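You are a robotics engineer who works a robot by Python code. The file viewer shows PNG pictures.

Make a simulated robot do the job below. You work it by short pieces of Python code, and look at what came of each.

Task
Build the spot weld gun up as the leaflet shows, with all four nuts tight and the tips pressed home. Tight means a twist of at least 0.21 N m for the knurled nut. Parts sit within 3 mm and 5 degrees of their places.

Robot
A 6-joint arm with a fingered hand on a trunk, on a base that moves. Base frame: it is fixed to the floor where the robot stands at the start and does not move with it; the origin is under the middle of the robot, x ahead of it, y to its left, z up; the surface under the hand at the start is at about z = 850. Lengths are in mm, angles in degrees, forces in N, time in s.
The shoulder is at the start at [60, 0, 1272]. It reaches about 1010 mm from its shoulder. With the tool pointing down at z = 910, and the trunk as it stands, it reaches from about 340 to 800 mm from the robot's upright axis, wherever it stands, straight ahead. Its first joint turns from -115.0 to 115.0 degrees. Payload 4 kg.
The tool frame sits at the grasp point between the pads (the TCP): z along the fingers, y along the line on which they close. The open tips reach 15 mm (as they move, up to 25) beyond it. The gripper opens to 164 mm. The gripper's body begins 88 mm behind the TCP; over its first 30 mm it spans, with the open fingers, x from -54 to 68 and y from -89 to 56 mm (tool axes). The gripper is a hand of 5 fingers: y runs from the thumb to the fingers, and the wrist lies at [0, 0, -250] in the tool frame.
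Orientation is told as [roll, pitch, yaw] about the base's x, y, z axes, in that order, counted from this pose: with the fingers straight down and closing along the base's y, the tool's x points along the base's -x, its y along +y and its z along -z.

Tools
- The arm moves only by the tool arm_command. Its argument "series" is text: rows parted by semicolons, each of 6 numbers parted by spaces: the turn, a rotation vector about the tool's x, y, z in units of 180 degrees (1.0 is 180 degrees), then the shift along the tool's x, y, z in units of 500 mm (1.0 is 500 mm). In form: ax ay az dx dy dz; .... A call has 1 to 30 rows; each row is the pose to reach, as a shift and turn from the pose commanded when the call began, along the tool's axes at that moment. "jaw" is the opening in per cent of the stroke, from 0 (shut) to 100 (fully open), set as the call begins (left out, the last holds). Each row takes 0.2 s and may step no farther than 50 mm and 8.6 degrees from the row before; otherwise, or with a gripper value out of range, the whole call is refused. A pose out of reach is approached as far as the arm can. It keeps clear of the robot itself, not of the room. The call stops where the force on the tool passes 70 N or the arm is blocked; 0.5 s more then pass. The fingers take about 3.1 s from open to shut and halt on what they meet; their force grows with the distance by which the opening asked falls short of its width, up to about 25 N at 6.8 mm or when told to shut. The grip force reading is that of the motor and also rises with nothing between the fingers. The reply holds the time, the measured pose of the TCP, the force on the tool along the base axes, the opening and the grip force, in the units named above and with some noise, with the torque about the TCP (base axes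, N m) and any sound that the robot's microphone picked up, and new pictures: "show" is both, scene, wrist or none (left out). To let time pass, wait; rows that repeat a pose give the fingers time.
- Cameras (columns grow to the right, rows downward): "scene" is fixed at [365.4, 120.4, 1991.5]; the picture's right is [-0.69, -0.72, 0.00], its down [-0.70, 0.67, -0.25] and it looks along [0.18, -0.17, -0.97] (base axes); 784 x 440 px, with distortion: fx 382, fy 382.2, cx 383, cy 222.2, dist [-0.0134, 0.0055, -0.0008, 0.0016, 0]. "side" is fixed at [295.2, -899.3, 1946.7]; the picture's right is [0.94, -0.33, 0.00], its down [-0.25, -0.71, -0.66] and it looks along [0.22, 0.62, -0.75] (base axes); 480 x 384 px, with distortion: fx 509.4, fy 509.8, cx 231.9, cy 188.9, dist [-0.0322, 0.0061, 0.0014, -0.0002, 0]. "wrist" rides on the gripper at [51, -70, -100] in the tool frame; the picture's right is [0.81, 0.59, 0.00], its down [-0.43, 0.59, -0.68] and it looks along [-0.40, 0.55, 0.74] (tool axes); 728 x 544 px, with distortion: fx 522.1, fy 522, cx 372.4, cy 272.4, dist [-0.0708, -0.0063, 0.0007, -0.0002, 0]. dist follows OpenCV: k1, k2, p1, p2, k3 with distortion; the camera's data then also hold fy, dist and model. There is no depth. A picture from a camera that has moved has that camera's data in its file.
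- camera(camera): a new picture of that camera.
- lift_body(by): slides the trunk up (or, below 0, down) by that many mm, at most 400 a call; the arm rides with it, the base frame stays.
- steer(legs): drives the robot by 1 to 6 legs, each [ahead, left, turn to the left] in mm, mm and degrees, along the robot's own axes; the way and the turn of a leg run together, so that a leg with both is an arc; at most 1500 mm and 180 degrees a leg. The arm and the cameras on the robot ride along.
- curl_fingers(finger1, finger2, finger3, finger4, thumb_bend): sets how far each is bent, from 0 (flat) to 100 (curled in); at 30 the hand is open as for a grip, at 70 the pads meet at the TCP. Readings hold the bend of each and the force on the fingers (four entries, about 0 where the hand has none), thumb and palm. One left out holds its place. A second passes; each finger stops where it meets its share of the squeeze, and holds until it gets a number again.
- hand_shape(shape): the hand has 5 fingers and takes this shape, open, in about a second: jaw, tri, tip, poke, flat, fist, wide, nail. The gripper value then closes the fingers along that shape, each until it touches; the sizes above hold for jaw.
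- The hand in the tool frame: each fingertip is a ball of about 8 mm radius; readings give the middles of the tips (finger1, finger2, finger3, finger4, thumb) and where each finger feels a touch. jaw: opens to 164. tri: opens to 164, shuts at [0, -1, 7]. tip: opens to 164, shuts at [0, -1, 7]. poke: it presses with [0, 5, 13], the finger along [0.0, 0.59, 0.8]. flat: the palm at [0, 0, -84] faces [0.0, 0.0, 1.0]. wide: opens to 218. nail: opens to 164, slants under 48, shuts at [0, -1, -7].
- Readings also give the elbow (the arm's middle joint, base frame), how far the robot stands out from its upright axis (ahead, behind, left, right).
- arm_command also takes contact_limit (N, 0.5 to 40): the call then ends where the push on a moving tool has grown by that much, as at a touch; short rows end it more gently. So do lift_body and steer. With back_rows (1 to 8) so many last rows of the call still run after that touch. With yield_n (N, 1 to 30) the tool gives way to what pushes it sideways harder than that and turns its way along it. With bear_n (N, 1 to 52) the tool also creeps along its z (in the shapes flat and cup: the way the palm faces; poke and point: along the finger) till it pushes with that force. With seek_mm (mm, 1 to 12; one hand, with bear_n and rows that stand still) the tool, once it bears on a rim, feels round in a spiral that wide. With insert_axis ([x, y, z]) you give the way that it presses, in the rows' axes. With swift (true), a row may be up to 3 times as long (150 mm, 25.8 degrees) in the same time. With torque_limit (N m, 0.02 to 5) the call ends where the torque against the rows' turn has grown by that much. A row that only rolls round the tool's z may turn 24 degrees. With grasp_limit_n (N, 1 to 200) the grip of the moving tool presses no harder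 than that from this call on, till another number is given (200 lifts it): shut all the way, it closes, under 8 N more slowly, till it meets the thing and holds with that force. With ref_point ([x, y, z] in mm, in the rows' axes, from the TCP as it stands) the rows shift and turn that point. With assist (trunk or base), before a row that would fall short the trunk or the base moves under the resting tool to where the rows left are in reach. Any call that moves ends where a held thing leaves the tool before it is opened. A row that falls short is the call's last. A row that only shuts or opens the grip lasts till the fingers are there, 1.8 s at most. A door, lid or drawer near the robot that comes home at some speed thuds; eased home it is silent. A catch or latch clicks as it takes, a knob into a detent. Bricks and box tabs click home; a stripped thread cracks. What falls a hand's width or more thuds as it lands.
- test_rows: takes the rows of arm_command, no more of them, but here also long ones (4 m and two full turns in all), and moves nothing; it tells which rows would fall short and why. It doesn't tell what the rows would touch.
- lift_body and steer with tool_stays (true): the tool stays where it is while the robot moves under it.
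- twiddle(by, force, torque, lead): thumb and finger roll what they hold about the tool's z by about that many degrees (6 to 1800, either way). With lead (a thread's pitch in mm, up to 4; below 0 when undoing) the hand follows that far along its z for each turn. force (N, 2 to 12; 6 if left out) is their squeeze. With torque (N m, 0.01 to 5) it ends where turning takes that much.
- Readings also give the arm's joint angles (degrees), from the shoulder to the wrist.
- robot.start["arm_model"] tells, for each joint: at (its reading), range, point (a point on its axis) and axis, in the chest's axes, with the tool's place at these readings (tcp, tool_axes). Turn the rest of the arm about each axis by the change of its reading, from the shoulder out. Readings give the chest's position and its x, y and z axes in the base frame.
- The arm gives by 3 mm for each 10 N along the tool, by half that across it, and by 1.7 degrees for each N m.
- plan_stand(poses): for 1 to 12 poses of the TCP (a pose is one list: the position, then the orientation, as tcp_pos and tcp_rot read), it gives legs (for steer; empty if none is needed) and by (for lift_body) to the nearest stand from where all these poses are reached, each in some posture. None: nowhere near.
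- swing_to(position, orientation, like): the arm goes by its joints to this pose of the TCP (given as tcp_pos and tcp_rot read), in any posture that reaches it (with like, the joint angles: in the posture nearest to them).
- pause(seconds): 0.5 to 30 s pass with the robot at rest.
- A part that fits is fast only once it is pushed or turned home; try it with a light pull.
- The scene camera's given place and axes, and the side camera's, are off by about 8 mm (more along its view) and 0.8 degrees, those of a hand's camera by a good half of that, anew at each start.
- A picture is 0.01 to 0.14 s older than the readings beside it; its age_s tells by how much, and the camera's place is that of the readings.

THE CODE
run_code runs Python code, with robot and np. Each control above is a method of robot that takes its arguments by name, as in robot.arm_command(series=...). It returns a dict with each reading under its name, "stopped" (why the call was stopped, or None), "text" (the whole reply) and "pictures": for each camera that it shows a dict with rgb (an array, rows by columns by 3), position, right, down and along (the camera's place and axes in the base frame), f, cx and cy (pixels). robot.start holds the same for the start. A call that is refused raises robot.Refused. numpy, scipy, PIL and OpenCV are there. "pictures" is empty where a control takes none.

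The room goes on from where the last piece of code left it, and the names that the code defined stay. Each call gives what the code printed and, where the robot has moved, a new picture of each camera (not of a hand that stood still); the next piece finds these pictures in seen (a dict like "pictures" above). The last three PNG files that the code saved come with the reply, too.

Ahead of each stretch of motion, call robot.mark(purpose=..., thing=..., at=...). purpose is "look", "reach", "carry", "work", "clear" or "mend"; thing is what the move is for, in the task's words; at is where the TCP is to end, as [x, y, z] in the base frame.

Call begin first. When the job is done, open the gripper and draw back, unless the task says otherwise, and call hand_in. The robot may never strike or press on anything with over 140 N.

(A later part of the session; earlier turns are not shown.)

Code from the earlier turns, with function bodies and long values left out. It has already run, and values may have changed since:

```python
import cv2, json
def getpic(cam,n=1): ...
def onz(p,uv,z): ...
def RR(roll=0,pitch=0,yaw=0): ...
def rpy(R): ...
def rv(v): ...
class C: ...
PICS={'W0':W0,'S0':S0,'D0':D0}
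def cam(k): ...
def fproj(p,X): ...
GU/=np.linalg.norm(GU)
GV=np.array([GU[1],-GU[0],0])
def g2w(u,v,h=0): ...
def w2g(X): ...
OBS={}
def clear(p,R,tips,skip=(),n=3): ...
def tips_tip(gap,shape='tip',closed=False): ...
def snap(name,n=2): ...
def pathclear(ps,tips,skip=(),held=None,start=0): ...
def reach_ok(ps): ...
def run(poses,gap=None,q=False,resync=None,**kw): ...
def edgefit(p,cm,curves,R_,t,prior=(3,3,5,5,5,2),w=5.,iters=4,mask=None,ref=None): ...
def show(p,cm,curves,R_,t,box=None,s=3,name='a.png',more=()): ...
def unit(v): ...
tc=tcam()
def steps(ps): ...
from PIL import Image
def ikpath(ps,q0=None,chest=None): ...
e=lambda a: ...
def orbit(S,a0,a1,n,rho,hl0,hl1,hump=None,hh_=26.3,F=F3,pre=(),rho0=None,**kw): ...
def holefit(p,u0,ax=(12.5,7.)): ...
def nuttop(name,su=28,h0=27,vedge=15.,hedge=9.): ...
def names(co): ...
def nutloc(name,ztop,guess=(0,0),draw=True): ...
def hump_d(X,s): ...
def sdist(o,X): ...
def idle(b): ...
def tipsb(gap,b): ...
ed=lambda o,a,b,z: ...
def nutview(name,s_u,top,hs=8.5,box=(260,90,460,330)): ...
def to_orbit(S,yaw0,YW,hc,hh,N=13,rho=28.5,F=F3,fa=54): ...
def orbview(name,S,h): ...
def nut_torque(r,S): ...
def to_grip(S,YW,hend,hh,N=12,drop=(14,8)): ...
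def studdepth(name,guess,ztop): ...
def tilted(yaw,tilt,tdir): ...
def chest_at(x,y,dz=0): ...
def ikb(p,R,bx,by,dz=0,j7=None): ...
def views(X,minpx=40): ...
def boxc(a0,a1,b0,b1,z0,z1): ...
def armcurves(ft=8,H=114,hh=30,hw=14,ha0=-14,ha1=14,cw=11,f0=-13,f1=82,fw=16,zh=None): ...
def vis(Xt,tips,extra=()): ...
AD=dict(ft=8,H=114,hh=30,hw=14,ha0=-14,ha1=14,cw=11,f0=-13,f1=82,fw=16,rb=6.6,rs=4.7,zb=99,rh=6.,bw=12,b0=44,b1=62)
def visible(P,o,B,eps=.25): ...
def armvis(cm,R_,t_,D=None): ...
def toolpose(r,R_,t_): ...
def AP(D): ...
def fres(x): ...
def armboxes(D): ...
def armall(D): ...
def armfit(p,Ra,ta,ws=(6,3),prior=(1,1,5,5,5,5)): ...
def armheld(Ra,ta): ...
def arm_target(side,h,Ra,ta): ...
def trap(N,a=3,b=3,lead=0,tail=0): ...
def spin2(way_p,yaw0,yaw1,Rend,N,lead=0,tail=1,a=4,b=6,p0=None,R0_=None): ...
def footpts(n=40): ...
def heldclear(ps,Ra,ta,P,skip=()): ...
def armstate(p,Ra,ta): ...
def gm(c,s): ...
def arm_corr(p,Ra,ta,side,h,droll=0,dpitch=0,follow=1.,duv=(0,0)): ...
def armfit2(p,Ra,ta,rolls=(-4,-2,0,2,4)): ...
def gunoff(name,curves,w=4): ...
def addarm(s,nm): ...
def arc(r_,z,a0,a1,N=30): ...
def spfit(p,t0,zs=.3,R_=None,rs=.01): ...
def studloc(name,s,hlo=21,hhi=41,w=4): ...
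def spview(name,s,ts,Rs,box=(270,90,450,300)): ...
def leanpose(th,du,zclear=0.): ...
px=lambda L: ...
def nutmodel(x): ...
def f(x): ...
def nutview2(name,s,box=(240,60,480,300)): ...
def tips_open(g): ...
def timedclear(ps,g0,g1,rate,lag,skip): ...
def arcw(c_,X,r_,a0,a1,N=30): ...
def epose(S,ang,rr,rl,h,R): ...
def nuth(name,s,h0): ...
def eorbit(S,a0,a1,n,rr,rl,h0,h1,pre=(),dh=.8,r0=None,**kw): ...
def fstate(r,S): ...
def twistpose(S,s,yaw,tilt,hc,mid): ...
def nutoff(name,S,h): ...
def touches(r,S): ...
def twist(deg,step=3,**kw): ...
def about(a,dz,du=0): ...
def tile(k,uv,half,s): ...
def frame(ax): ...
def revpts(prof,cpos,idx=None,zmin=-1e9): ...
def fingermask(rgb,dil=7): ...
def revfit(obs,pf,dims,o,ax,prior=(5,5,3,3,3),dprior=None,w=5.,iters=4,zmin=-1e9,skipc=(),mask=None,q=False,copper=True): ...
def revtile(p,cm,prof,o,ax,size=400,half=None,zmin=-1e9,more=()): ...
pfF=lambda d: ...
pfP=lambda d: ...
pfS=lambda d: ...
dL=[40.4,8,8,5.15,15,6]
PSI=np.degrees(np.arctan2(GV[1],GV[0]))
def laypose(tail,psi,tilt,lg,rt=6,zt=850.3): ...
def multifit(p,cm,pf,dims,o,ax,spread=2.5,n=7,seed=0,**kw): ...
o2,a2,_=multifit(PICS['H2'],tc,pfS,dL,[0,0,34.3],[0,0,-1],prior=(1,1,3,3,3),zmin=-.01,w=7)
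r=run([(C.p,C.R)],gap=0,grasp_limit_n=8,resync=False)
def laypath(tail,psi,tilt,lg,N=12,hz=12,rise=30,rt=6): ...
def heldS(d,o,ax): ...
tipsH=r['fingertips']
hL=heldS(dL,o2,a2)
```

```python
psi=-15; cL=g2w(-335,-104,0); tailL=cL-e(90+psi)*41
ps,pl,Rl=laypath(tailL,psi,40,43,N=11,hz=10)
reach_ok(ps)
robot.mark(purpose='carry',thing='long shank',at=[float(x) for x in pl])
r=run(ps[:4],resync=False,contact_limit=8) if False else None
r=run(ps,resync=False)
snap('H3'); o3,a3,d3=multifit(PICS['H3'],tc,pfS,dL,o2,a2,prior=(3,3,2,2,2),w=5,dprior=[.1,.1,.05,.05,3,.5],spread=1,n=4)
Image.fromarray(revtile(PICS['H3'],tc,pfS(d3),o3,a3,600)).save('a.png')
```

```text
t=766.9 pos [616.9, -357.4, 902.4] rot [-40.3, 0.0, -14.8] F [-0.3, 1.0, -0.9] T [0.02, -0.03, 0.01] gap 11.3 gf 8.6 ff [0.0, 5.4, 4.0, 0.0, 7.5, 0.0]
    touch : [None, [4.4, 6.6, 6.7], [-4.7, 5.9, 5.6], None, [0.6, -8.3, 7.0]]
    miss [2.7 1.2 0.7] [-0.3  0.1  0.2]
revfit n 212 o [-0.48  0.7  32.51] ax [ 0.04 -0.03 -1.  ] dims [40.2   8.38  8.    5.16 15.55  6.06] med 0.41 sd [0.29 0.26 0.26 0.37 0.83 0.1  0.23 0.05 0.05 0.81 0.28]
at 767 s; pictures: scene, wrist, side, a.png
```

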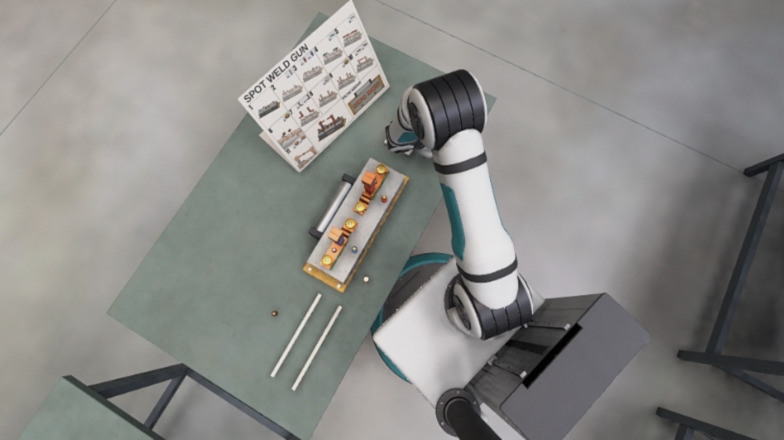

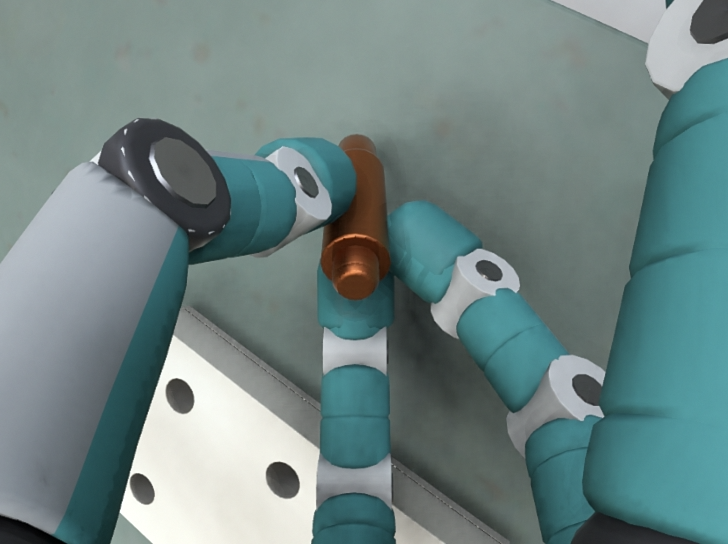

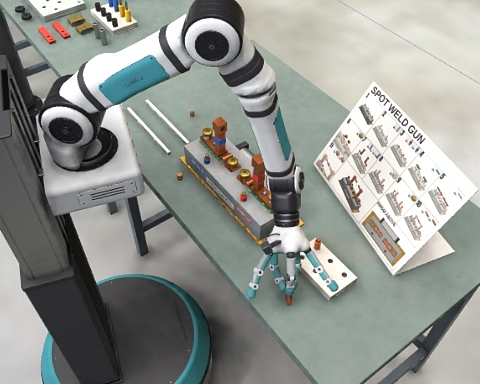

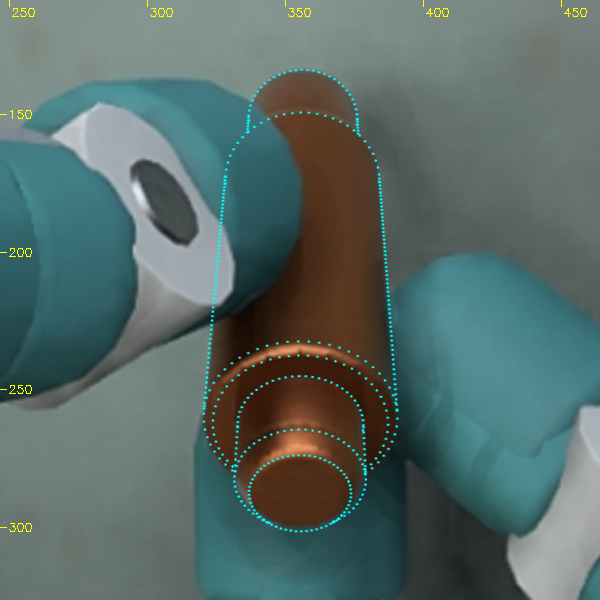

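```python
Rm=RR(*r['tcp_rot']); pm=np.array(r['tcp_pos']); aw=Rm@a3; te=pm+Rm@(o3-a3*d3[4]); low=te[2]-5.5*np.hypot(*aw[:2]); print(te,aw,low)
dz=low-850.3
r=run([(C.p-[0,0,dz*f],C.R) for f in(.35,.65,.85,.97)],contact_limit=2,resync=False)
```

```text
[ 610.19 -386.9   865.05] [0.12 0.61 0.78] 861.5956561125511
t=768.2 pos [617.6, -356.2, 891.5] rot [-40.3, 0.0, -14.8] F [0.7, 0.0, -0.8] T [-0.01, 0.01, -0.01] gap 11.3 gf 8.3 ff [0.1, 5.4, 4.0, 0.0, 7.6, 0.0]
    touch : [None, [5.2, 6.9, 7.9], [-4.4, 6.0, 5.6], None, [1.5, -7.9, 7.9]]
    miss [3.4 2.4 0.7] [-0.3  0.1  0.2]
at 768 s; pictures: scene, wrist, side
```

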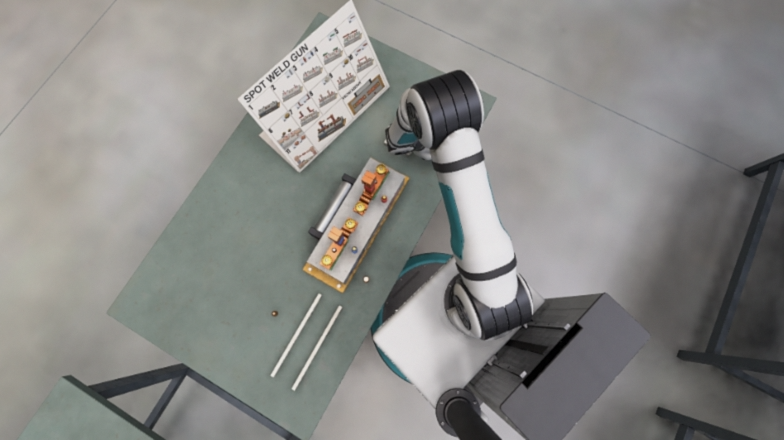

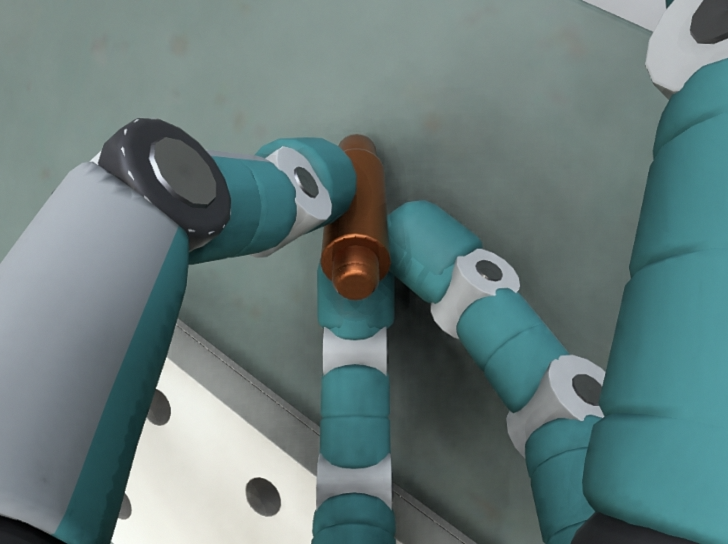

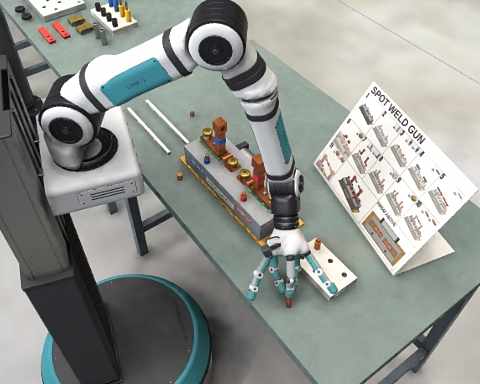

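```python
ld=e(90+psi)
ps=[(C.p+ld*a-[0,0,z],C.R) for a,z in[(1.5,2.5),(3,6),(3,6.5),(3,6.5)]]
r=run(ps,gap=42,resync=False)
snap('H4'); print(r['text'][-200:] if 'sound' in r['text'] else '')
```

```text
t=769.5 pos [616.2, -353.5, 883.5] rot [-40.3, 0.0, -14.8] F [0.3, -0.2, 0.5] T [0.01, 0.02, 0.02] gap 39.8 gf 0.1 ff [0.1, 0.0, 0.0, 0.1, 0.1, 0.0]
    miss [ 1.2  2.3 -0.8] [-0.3  0.1  0.2]
at 770 s; pictures: scene, wrist, side
```

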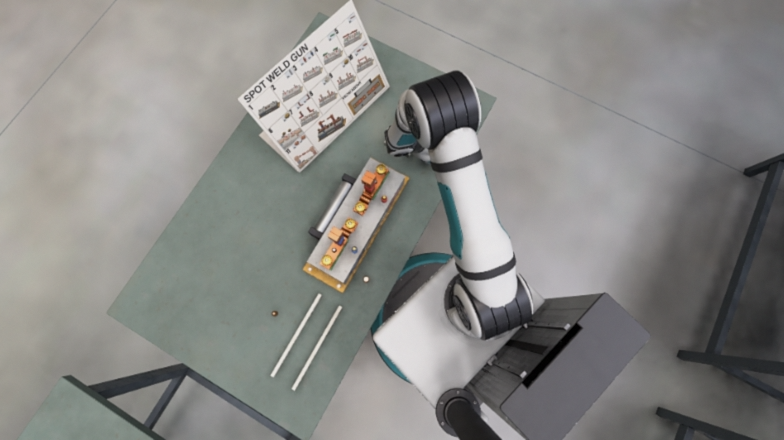

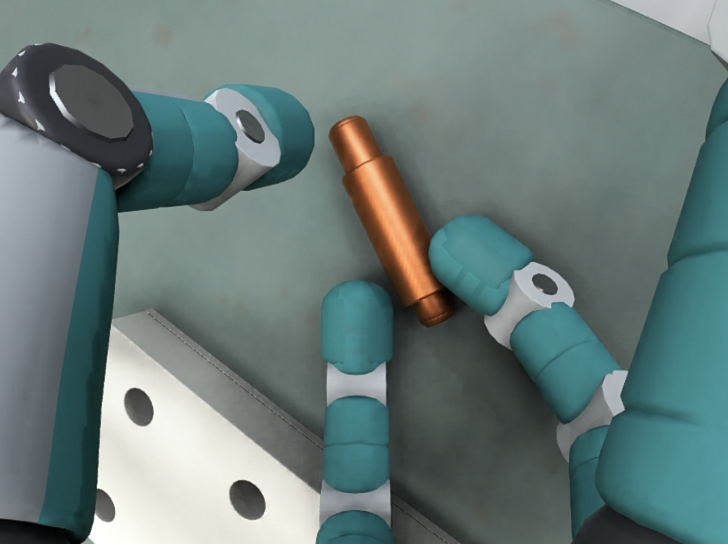

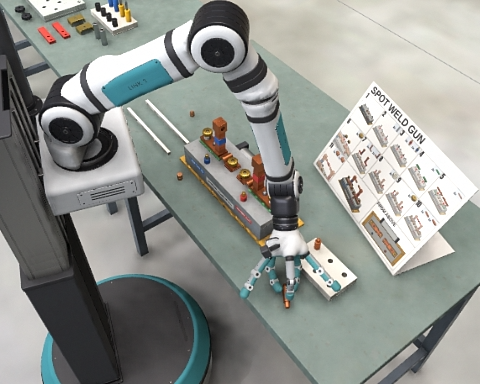

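```python
def lying(name,pf,dims,uv0,uv1,zc=858.3,z0=None,dprior=None):
    """uv0: pixel of the model's low end, uv1: of its high end"""
    cm=cam(name); A=onz(cm,uv0,zc); B=onz(cm,uv1,zc); ax=unit(np.array(B)-A); pr=np.array(pf(dims)); o=(np.array(A)+B)/2-ax*(pr[0,0]+pr[-1,0])/2
    return multifit(PICS[name],cm,pf,dims,o,ax,prior=(4,4,3,3,3),w=6,spread=1,n=4,dprior=dprior)
oL,aL,dd=lying('H4',pfS,dL,(346,123),(437,316),dprior=[.1,.5,.05,.1,2,.4])
Image.fromarray(revtile(PICS['H4'],cam('H4'),pfS(dd),oL,aL,700)).save('a.png')
p=getpic('wrist',2); print(np.abs(p['rgb'].astype(int)-PICS['H4']['rgb'])[110:330,320:460].mean(), p['t'], PICS['H4']['t'])
print(np.degrees(np.arctan2(aL[1],aL[0])))
```

```text
revfit n 294 o [ 609.05 -373.15  856.28] ax [0.3  0.95 0.01] dims [40.21  8.21  7.93  4.64 14.86  5.95] med 0.29 sd [0.44 1.13 0.64 0.23 0.15 0.11 0.16 0.06 0.14 0.26 0.07]
13.079610389610389 None None
72.73548820732968
at 770 s; pictures: a.png
```

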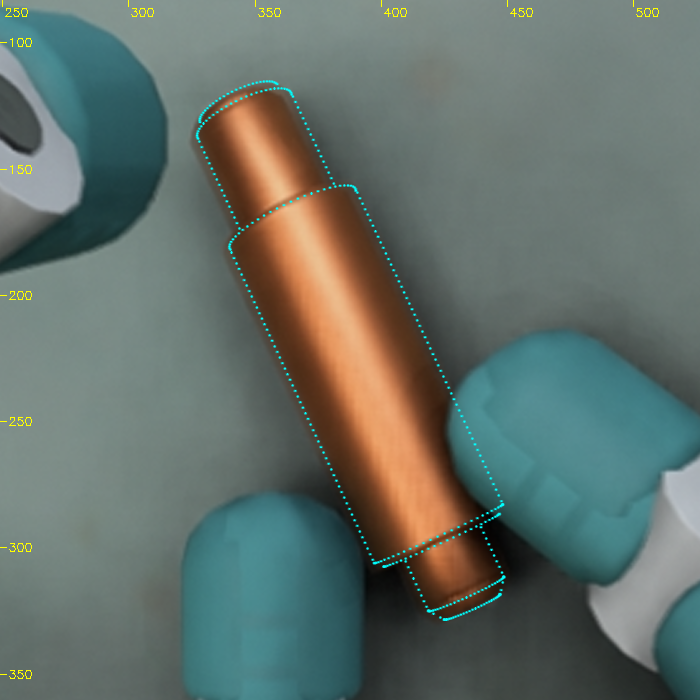

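```python
ims=[]
for i in range(3):
    q=robot.camera(camera='wrist'); ims.append(q['pictures']['wrist']['rgb'][90:350,290:490]); print(q.get('t'),q['pictures']['wrist'].get('age_s'))
Image.fromarray(np.hstack([PICS['H4']['rgb'][90:350,290:490],p['rgb'][90:350,290:490]]+ims)).resize((1500,390),Image.LANCZOS).save('a.png')
snap('H5'); oL,aL,dd=multifit(PICS['H5'],cam('H5'),pfS,dL,oL,aL,prior=(4,4,3,3,3),w=6,spread=1.5,n=5,dprior=[.1,.5,.05,.1,2,.4])
Image.fromarray(revtile(PICS['H5'],cam('H5'),pfS(dd),oL,aL,700)).save('b.png')
```

```text
None 0.052
None 0.052
None 0.052
revfit n 323 o [ 608.56 -372.82  857.04] ax [0.28 0.96 0.01] dims [40.22  7.93  7.88  5.   14.67  5.91] med 0.29 sd [0.42 1.11 0.61 0.22 0.16 0.12 0.15 0.06 0.12 0.2  0.06]
at 770 s; pictures: a.png, b.png
```

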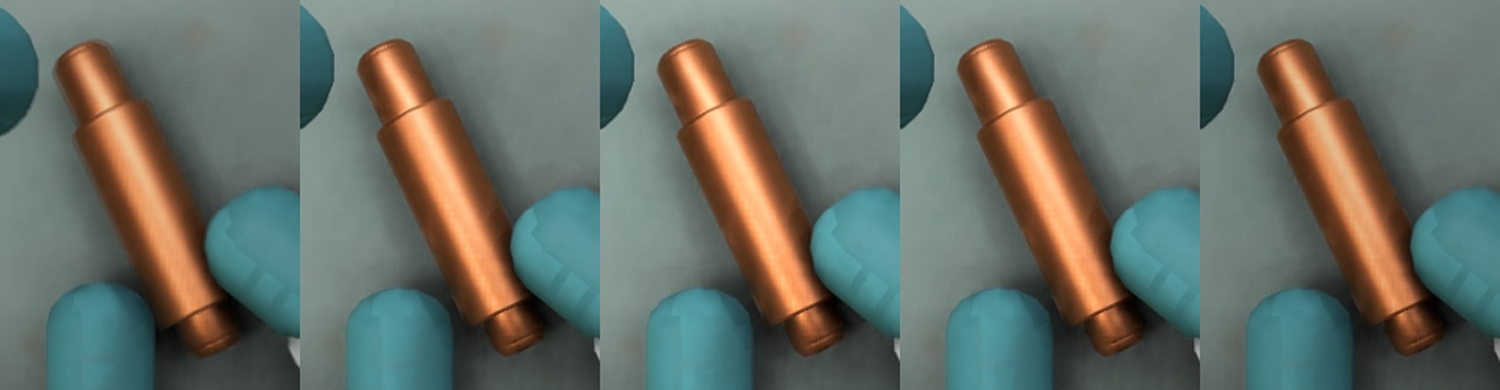

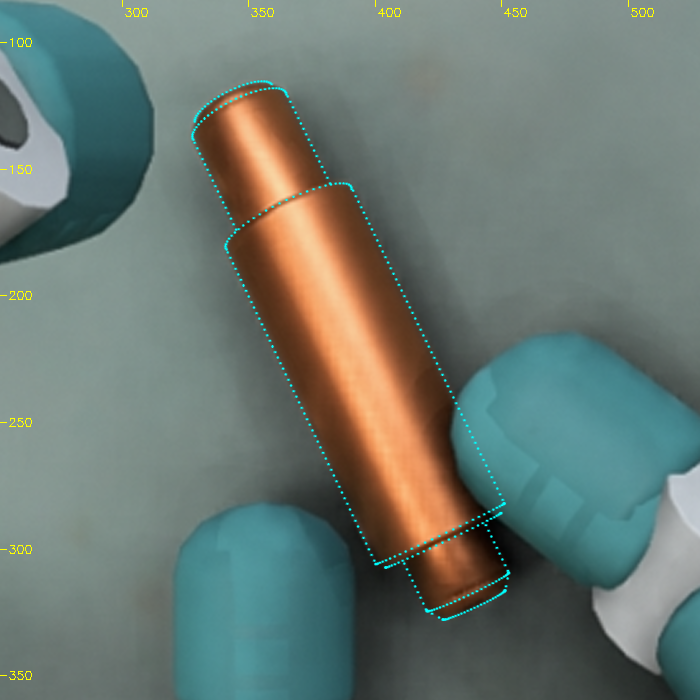

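```python
dL=[40,8,8,5,15,6]; dS=[28,8,8,5,15,6]
az=lambda a:np.degrees(np.arctan2(a[1],a[0]))
OBS.pop('shL2',None); OBS['shL']=('b',(oL+aL*16.5)[:2],az(aL),31.5,8,850.3,866.3)
psi2=az(aL)-180; R2=RR(0,0,psi2); pg=oL+aL*26-R2@np.array([0,-2,0]); pg[2]=867; hov=pg+[0,0,9]
ps=spin2([C.p+[0,0,22],(C.p+hov)/2+[0,0,34],hov+[0,0,26],hov],psi,psi2,R2,17,lead=1,tail=2,a=1.5,b=2.5)
print(steps(ps),pathclear(ps,tips_tip(38)),pathclear(ps,tips_tip(36),start=2)); print(np.round([p[2] for p,R in ps]))
Q=ikpath(ps); print(Q[-1].round(),np.abs(np.diff(Q[:,:7],axis=0)).max(0).round())
```

```text
(np.float64(3.9), np.float64(8.5)) [(-1.7, 'shL', 'f2.2', 0), (7.1, 'table', 'f2.2', 0)] [(0.1, 'shL', 'f2.2', 2), (10.8, 'table', 'f5.2', 16)]
[886. 890. 894. 898. 902. 906. 909. 907. 903. 899. 895. 891. 887. 883. 879. 877. 876.]
[ 40.  48.   0. 107.  -0.  24. -24.   0.] [ 2.  1.  0.  3. 11.  4.  5.]
at 770 s; pictures: none, as the robot has not moved
```

```python
p1=C.p+[0,0,9]
ps=[(C.p+[0,0,3],C.R),(p1,C.R)]+spin2([p1+[0,0,14],(C.p+hov)/2+[0,0,28],hov+[0,0,26],hov],psi,psi2,R2,17,lead=0,tail=2,a=.6,b=2.5,p0=p1,R0_=C.R)
print(steps(ps),pathclear(ps,tips_tip(42)),pathclear(ps,tips_tip(42),start=2)); reach_ok(ps)
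robot.mark(purpose='reach',thing='long shank',at=[float(x) for x in pg])
r=run(ps,resync=False)
snap('H6'); oL2,aL2,_=multifit(PICS['H6'],cam('H6'),pfS,dL,oL,aL,prior=(4,4,3,3,3),w=7,spread=2,n=6)
Image.fromarray(revtile(PICS['H6'],cam('H6'),pfS(dL),oL2,aL2,700)).save('a.png')
Rm=RR(*r['tcp_rot']); pm=np.array(r['tcp_pos']); print(Rm.T@(oL2+aL2*26-pm),Rm.T@aL2)
```

```text
(np.float64(6.0), np.float64(7.8)) [(-0.5, 'shL', 'f2.2', 0), (6.5, 'table', 'f2.2', 0), (24.7, 'tray', 'f3.1', 4)] [(2.7, 'shL', 'f2.2', 2), (10.8, 'table', 'f5.2', 18), (24.7, 'tray', 'f3.1', 4)]
t=773.9 pos [619.9, -346.1, 875.6] rot [-0.4, 0.1, -106.3] F [1.1, 0.2, -0.1] T [0.01, -0.02, -0.02] gap 44.2 gf 0.0 ff [0.0, 0.1, 0.0, 0.0, 0.1, 0.0]
    miss [ 2.1  2.3 -0.4] [0.2 0.4 0.1]
revfit n 404 o [ 608.53 -372.27  856.8 ] ax [0.28 0.96 0.01] dims [40.  8.  8.  5. 15.  6.] med 0.47 sd [0.17 0.32 0.22 0.11 0.14]
[-2.34 -3.52 18.51] [ 1.   -0.   -0.01]
at 774 s; pictures: scene, wrist, side, a.png
```

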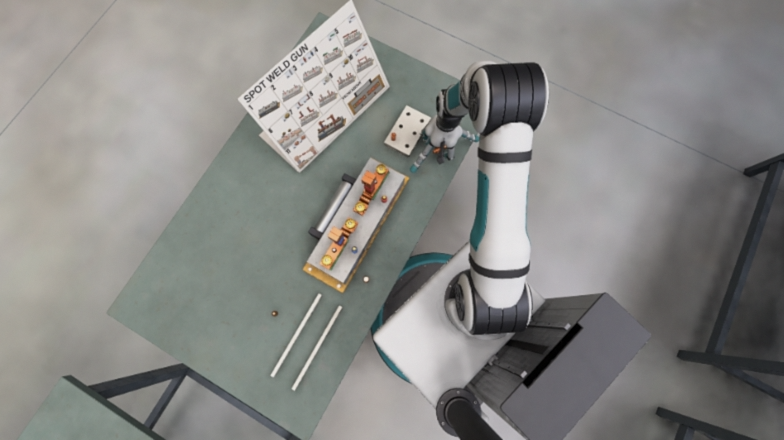

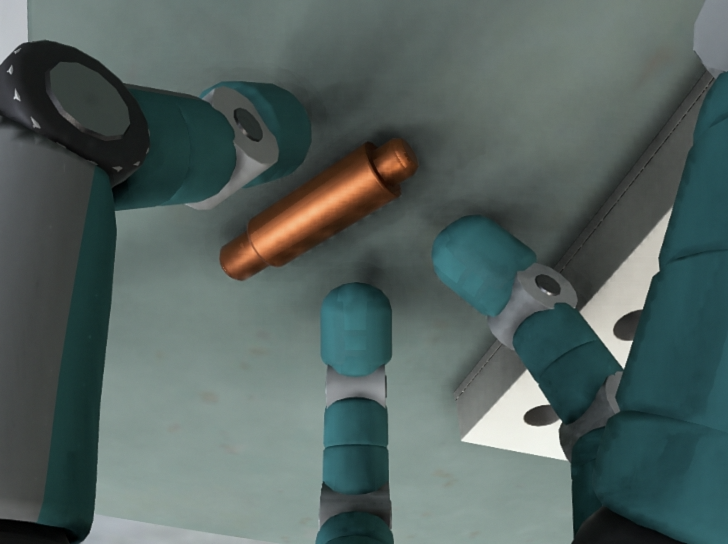

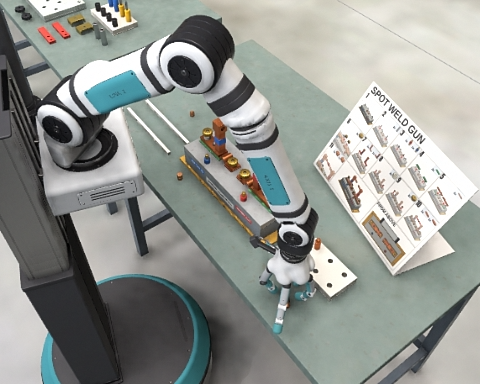

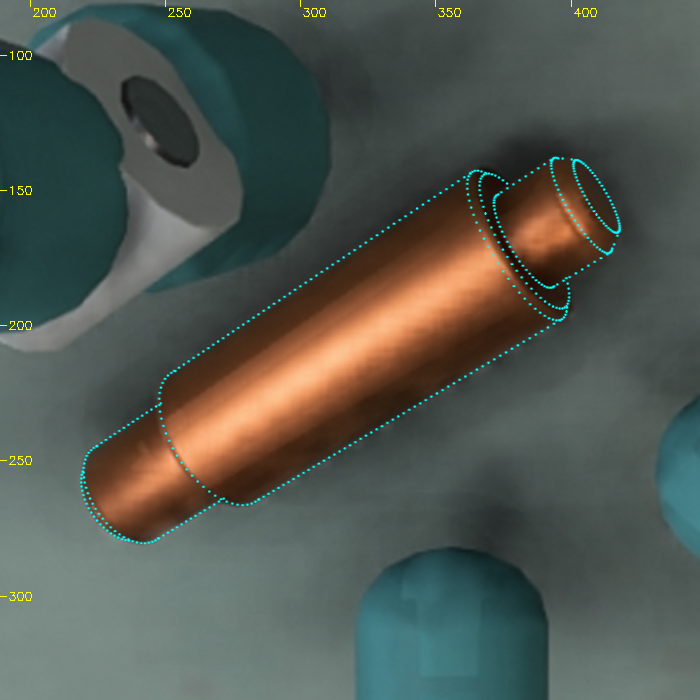

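```python
dl=Rm@np.array([-3.0,-1.6,0]); dl[2]=0
ps=[(C.p+dl*f-[0,0,z],C.R) for f,z in[(.6,3.5),(1,7),(1,8.8),(1,10),(1,11)]]
r=run(ps,contact_limit=2,resync=False); print(r['stopped'],r['fingertips'])
```

```text
t=775.7 pos [617.9, -349.0, 866.2] rot [-0.4, 0.1, -106.3] F [0.5, 0.0, 0.3] T [-0.01, -0.02, 0.01] gap 40.5 gf 7.4 ff [0.0, 0.0, 0.0, 0.1, 0.0, 0.0]
   STOPPED: stopped in row 5: the force on the tool changed by as much as was asked; the commanded pose now lies on the row's line, as far along as the tool got
    miss [2.5 1.9 1.2] [0.2 0.4 0.1]
stopped in row 5: the force on the tool changed by as much as was asked; the commanded pose now lies on the row's line, as far along as the tool got [[107.9, -35.5, -6.4], [15.5, 19.8, 4.9], [-15.3, 20.0, 5.2], [-107.7, -34.3, -7.3], [-0.4, -23.4, 3.8]]
at 776 s; pictures: scene, wrist, side
```

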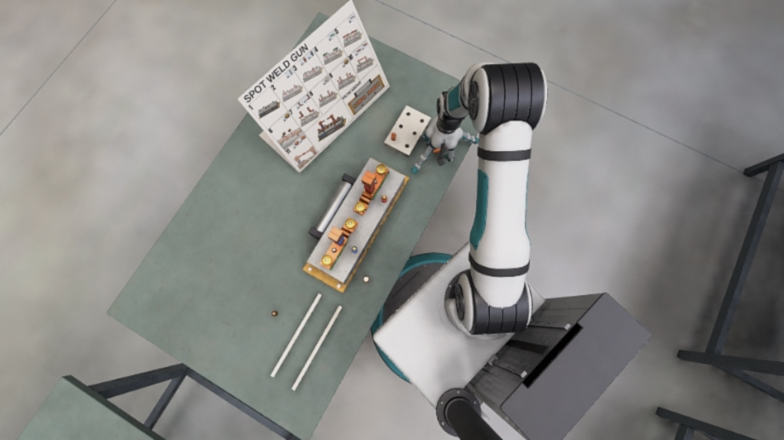

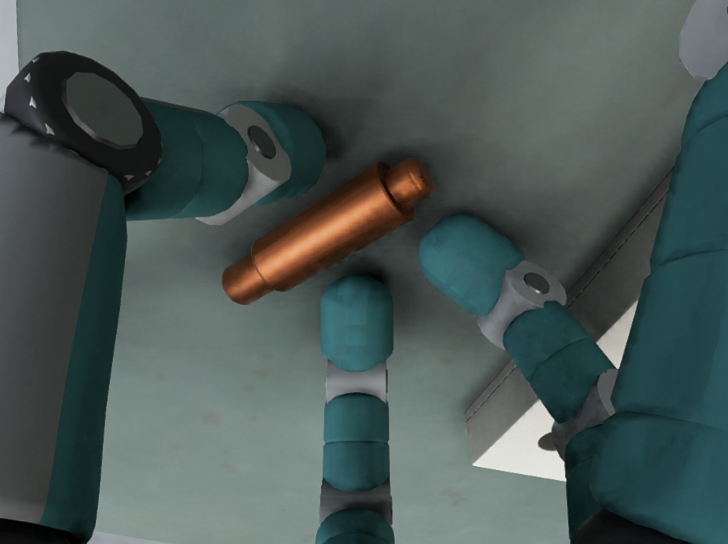

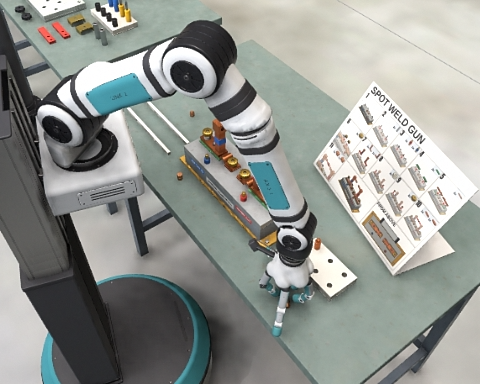

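```python
C.p=np.array(r['tcp_pos'],float)
r=run([(C.p+[0,0,.2],C.R)],gap=0,grasp_limit_n=10,resync=False); print(r['fingertips'])
snap('H7'); o7,a7,_=multifit(PICS['H7'],tc,pfS,dL,[-25,-2,8.5],[1,0,0],prior=(4,4,3,3,3),w=7,spread=1.5,n=6)
Image.fromarray(revtile(PICS['H7'],tc,pfS(dL),o7,a7,700)).save('a.png')
```

```text
t=777.2 pos [617.9, -348.9, 866.6] rot [-0.4, 0.1, -106.3] F [-0.8, 0.2, 0.8] T [0.01, -0.01, 0.0] gap 13.9 gf 9.8 ff [0.0, 6.1, 3.9, 0.1, 8.2, 0.0]
    touch : [None, [7.6, 7.7, 8.7], [-9.3, 6.7, 7.1], None, [0.0, -9.2, 7.0]]
    miss [0.  0.1 0.2] [0.2 0.4 0.1]
[[108.6, -34.9, -6.9], [7.3, 12.2, 6.7], [-7.5, 12.3, 6.5], [-107.7, -34.3, -7.3], [0.1, -15.0, 6.7]]
revfit n 268 o [-25.67  -1.52   8.8 ] ax [ 1.   -0.01 -0.02] dims [40.  8.  8.  5. 15.  6.] med 0.49 sd [0.2  0.34 0.24 0.15 0.17]
at 777 s; pictures: scene, wrist, side, a.png
```

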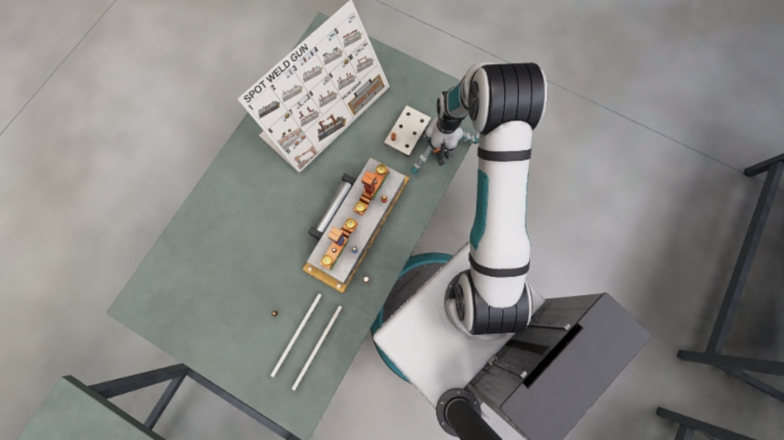

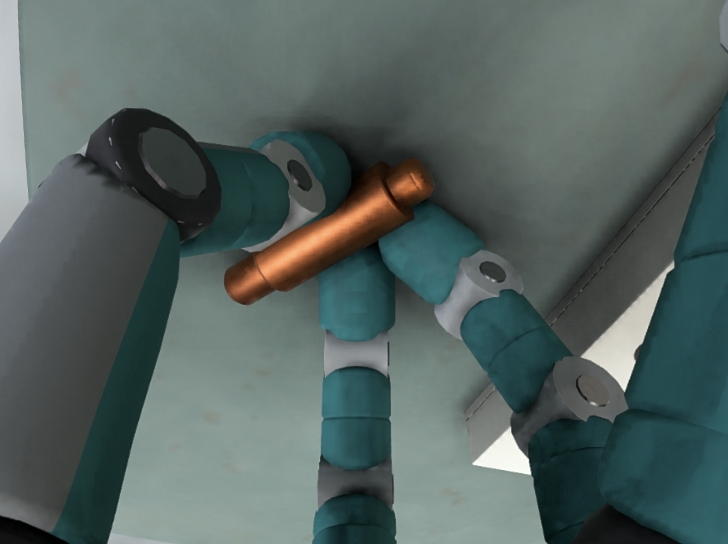

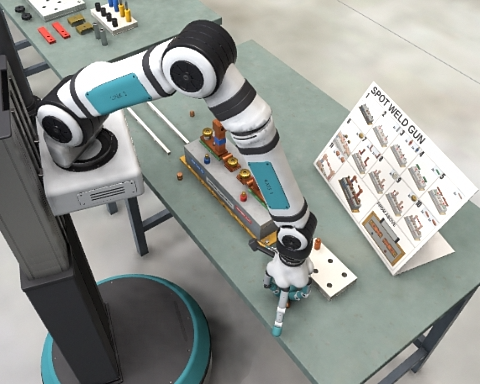

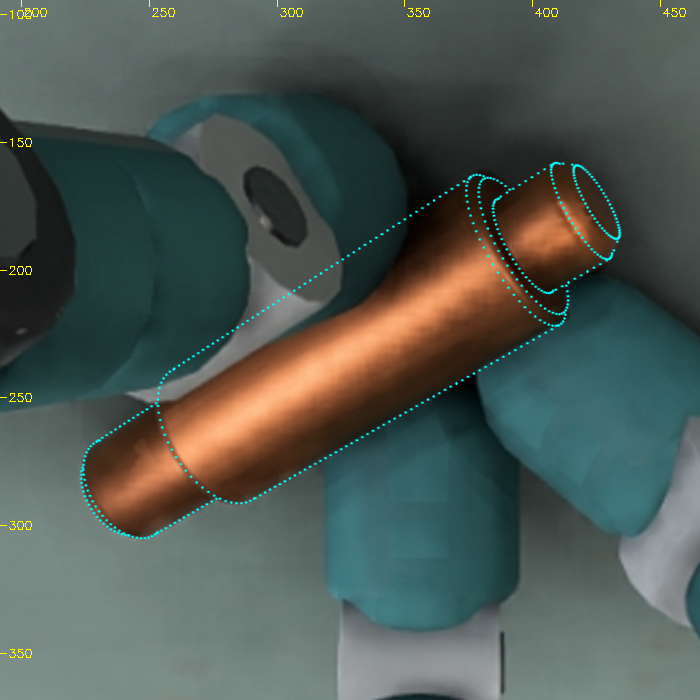

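```python
OBS.pop('shL',None)
print(AD)
def alignR(a_tool,a_world,Rguess):
    v_=Rguess@unit(np.array(a_tool)); w_=unit(np.array(a_world)); c_=np.cross(v_,w_); s_=np.linalg.norm(c_)
    return Rguess if s_<1e-9 else rv(c_/s_*np.degrees(np.arctan2(s_,v_@w_)))@Rguess
BR=g2w(-71,0,110); BL=g2w(71,0,110)
Ri=alignR(a7,GU,RR(0,0,PSI-90)); pre=BR+GU*(15+12)-Ri@o7
tipsH=r['fingertips']; hL=heldS(dL,o7,a7)
p1=C.p+[0,0,16]
ps=[(C.p+[0,0,5],C.R),(p1,C.R)]+spin2([p1+[0,0,90],pre-GU*200-GV*95-[0,0,10],pre-GV*90+[0,0,8],pre-GV*30+[0,0,2],pre],psi2,PSI-90,Ri,17,lead=1,tail=5,a=3,b=6,p0=p1,R0_=C.R)
print(steps(ps),pathclear(ps,tipsH,held=hL,start=2),w2g(pre)); Q=ikpath(ps); print(Q[-1].round(),np.abs(np.diff(Q[:,:7],axis=0)).max(0).round())
```

```text
{'ft': 7.8, 'H': 114.1, 'hh': 29.6, 'hw': 13.9, 'ha0': -13.9, 'ha1': 15.8, 'cw': 10.7, 'f0': -11.9, 'f1': 82.9, 'fw': 15.95, 'rb': 6.6, 'rs': 4.7, 'zb': 99, 'rh': 6.3, 'bw': 11.6, 'b0': 43, 'b1': 63, 'c0': 1.0}
(np.float64(36.2), np.float64(3.7)) [(7.8, 'Lhead', 'f1.2', 18), (10.9, 'Rhead', 'held', 16), (17.9, 'table', 'held', 2), (18.7, 'Rcol', 'held', 18)] [-18.17   1.87 118.26]
[ -4.  14.   0. 132.  -2.  34. -11.   0.] [6. 6. 0. 5. 0. 2. 5.]
at 777 s; pictures: none, as the robot has not moved
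```

```python
reach_ok(ps)
robot.mark(purpose='carry',thing='long shank',at=[float(x) for x in BR-Ri@o7])
r=run(ps,resync=False)
snap('H8'); o8,a8,_=multifit(PICS['H8'],tc,pfS,dL,o7,a7,prior=(4,4,2,2,2),w=5,spread=1,n=4)
Ra0=np.stack([-GU,GV,[0,0,1.]],1); print(np.linalg.det(Ra0)); ta0=g2w(-85,0,11)
cm=cam('H8'); F=frame(a8); P,_,_=revpts(pfS(dL),F.T@(np.array(tc['position'])-o8))
show(PICS['H8'],cm,armvis(cm,Ra0,ta0),Ra0,ta0,(100,170,400,420),4,more=[(tc,[x],(0,255,255)) for x in (P@F.T+o8)[::6]])
```

```text
t=782.2 pos [622.8, -11.7, 1041.0] rot [0.0, -1.5, -73.2] F [-1.2, -0.4, -0.8] T [0.01, 0.02, 0.01] gap 13.8 gf 10.0 ff [0.0, 5.8, 5.5, 0.0, 11.3, 0.1]
    touch : [None, [9.3, 6.3, 5.8], [-9.2, 6.2, 6.8], None, [0.5, -9.6, 6.8]]
    miss [-2.4 -0.2 -0.7] [-0.3 -0.1  0.4]
revfit n 293 o [-25.51  -1.87   9.06] ax [ 1.   -0.01 -0.04] dims [40.  8.  8.  5. 15.  6.] med 0.44 sd [0.16 0.29 0.21 0.13 0.15]
1.0
at 782 s; pictures: scene, wrist, side, a.png
```

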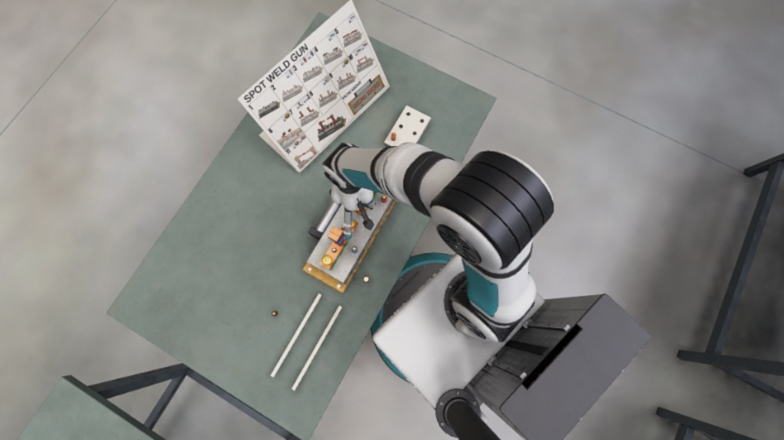

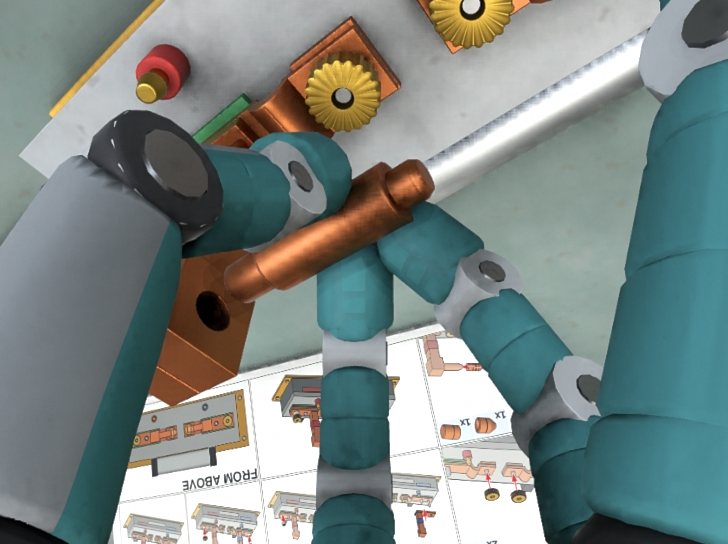

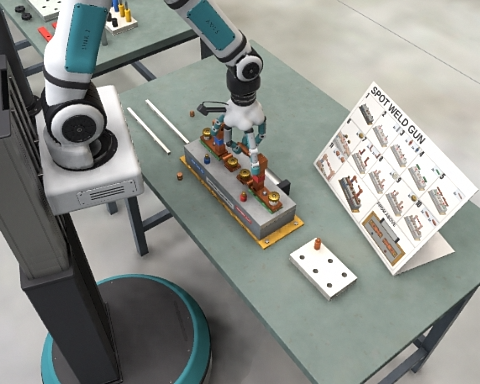

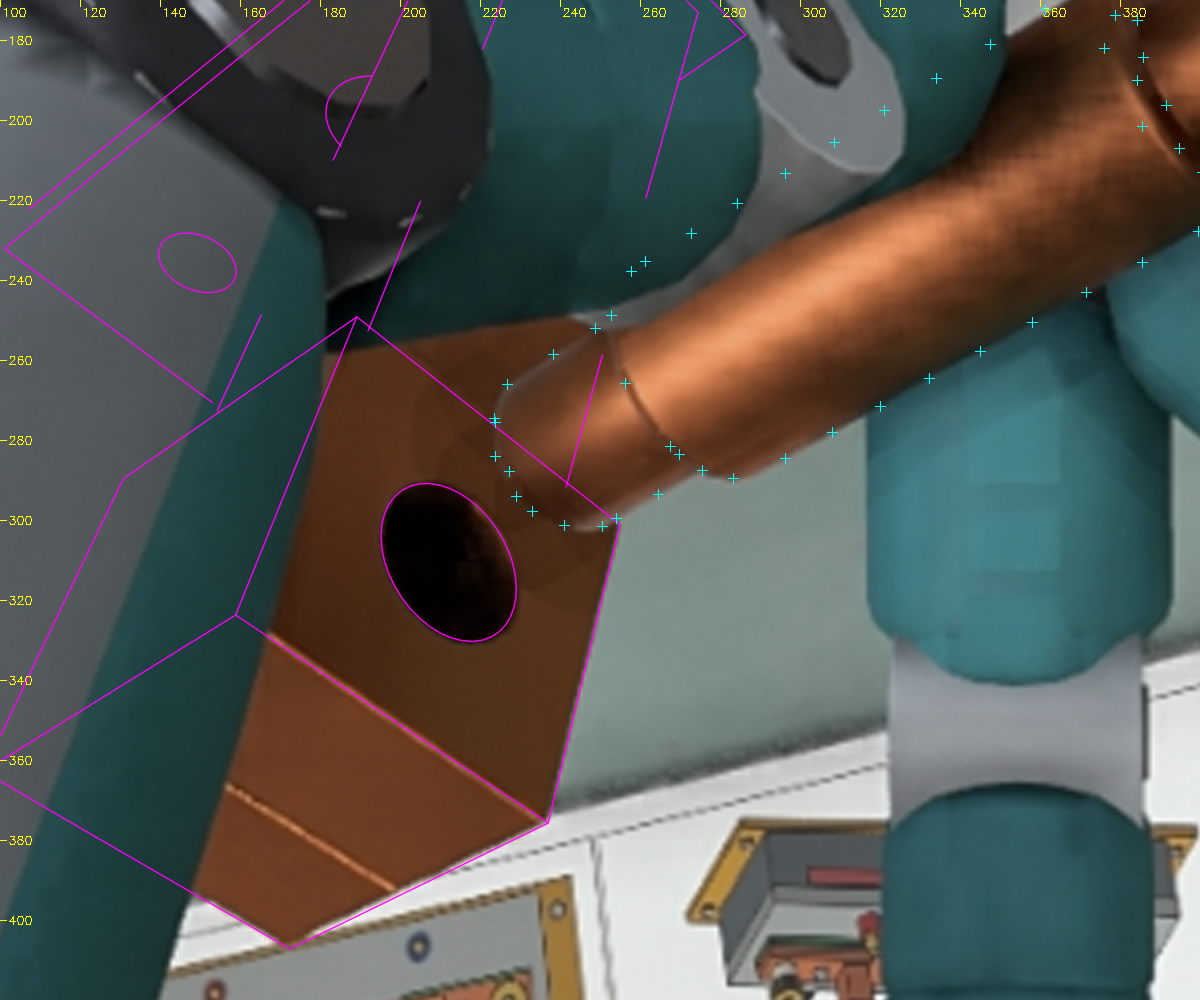

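```python
def headcurves(cm,R_,t_):
    return [c_ for c_ in armvis(cm,R_,t_) if c_[:,2].min()>AD['H']-AD['hh']-.1]
B0=np.array([AD['ha0'],0,AD['zb']])
def headfit(name,s,mask,Ra=None,ta=None,prior=(.7,.7,1,2,2,1.5)):
    Ra=np.stack([s*GU,-s*GV,[0,0,1.]],1) if Ra is None else Ra; ta=g2w(s*85,0,11) if ta is None else ta; cm=cam(name)
    cs=[c_-B0 for c_ in headcurves(cm,Ra,ta)]; R_,B=edgefit(PICS[name],cm,cs,Ra,ta+Ra@B0,prior=prior,w=4,mask=mask); return R_,B,cs
m=lambda uv:(uv[:,1]>286)&(uv[:,0]>185-(uv[:,1]-286)*.33)&~((uv[:,0]>220)&(uv[:,1]<305))
Rh,Bh,cs=headfit('H8',-1,m); print(w2g(Bh))
def insoff(name,o,a,z,B,ax):
    rr=PICS[name]['r']; Rm=RR(*rr['tcp_rot']); pm=np.array(rr['tcp_pos']); E=pm+Rm@(o+a*z); aw=Rm@a; d_=E-B
    print('end rel. target (u,v,h)',np.round([d_@GU,d_@GV,d_[2]],2),'axis (v,h) deg',np.degrees([aw@GV,aw[2]]).round(2)*np.sign(aw@GU),'bore axis',np.degrees([ax@GV,ax[2]]).round(2)*np.sign(ax@GU)); return E,aw
E,aw=insoff('H8',o8,a8,-15,Bh,Rh[:,0]); print(Rm.T@(Bh-np.array(r['tcp_pos'])))
show(PICS['H8'],cam('H8'),cs,Rh,Bh,(130,240,290,420),6)
```

```text
edgefit n 75 rot [-0.01 -0.2  -0.72] t [ 639.56  -62.94 1032.91] med 0.27 sd [0.36 0.59 0.58 0.52 0.48 0.52]
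[-71.59   0.37 109.42]
end rel. target (u,v,h) [13.18 -2.84 -0.58] axis (v,h) deg [-0.28  1.09] bore axis [ 0.72 -0.07]
[-44.49  30.53   7.8 ]
at 782 s; pictures: a.png
```

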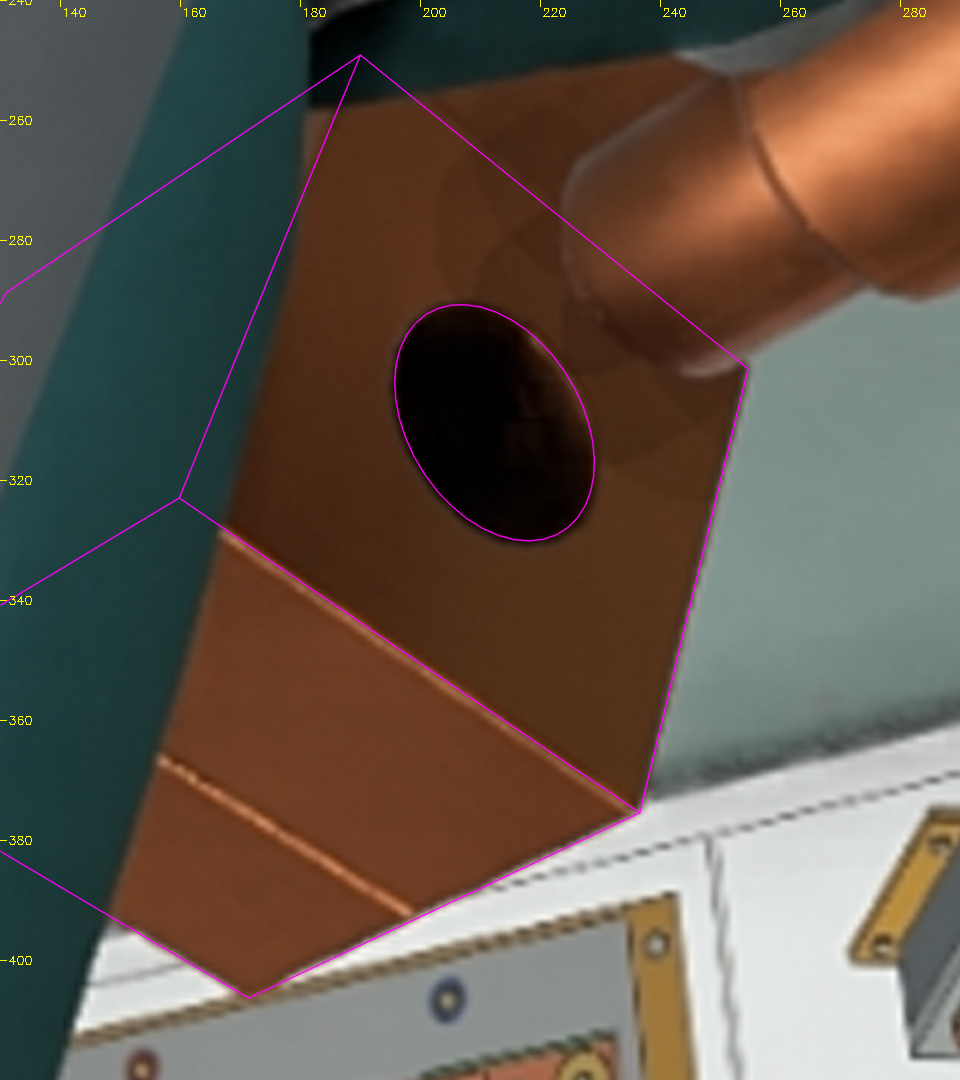

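```python
def lineup(E,aw,tgt,ax,gain=1.):
    ax=unit(np.array(ax))*np.sign(np.dot(ax,aw)); D=alignR(aw,unit(aw+(ax-aw)*gain),np.eye(3)); return tgt+D@(C.p-E),D@C.R
axb=unit(GU+GV*np.radians(.3))
p_,R_=lineup(E,aw,Bh+axb*3.5,axb)
r=run([(C.p+(p_-C.p)*f,R_) for f in(.45,.85,1)],resync=False)
snap('H9'); o9,a9,_=revfit([(PICS['H9'],tc)],pfS,dL,o8,a8,prior=(2,2,1,1,1),w=3,mask=lambda uv:uv[:,0]>250)
m=lambda uv:(uv[:,1]>275)&(uv[:,0]>185-(uv[:,1]-286)*.33)&~((uv[:,0]>219)&(uv[:,1]<307))
Rh,Bh2,cs=headfit('H9',-1,m); print(w2g(Bh2)); E,aw=insoff('H9',o9,a9,-15,Bh2,Rh[:,0])
F=frame(a9); P,_,_=revpts(pfS(dL),F.T@(np.array(tc['position'])-o9))
show(PICS['H9'],cam('H9'),cs,Rh,Bh2,(150,230,320,410),6,more=[(tc,[x],(0,255,255)) for x in (P@F.T+o9)[::4]])
```

```text
t=783.0 pos [629.3, -18.6, 1041.1] rot [-0.4, -2.3, -74.0] F [0.1, -0.2, -1.0] T [0.04, 0.0, 0.01] gap 13.3 gf 9.8 ff [0.0, 5.7, 5.3, 0.0, 11.2, 0.0]
    touch : [None, [8.9, 6.6, 5.7], [-9.0, 5.8, 7.4], None, [0.4, -9.8, 6.8]]
    miss [-1.8  1.  -0.5] [-0.1  0.4  0.1]
revfit n 225 o [-25.52  -1.48  10.35] ax [ 1.   -0.02 -0.07] dims [40.  8.  8.  5. 15.  6.] med 0.52 sd [0.25 0.43 0.29 0.2  0.18]
edgefit n 56 rot [-0.1  -0.02 -0.52] t [ 640.38  -62.42 1032.91] med 0.32 sd [0.46 0.55 0.58 0.82 0.73 0.77]
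[-71.33   1.31 109.43]
end rel. target (u,v,h) [ 4.27  0.21 -1.59] axis (v,h) deg [0.27 1.8 ] bore axis [ 0.52 -0.1 ]
at 783 s; pictures: scene, wrist, side, a.png
```

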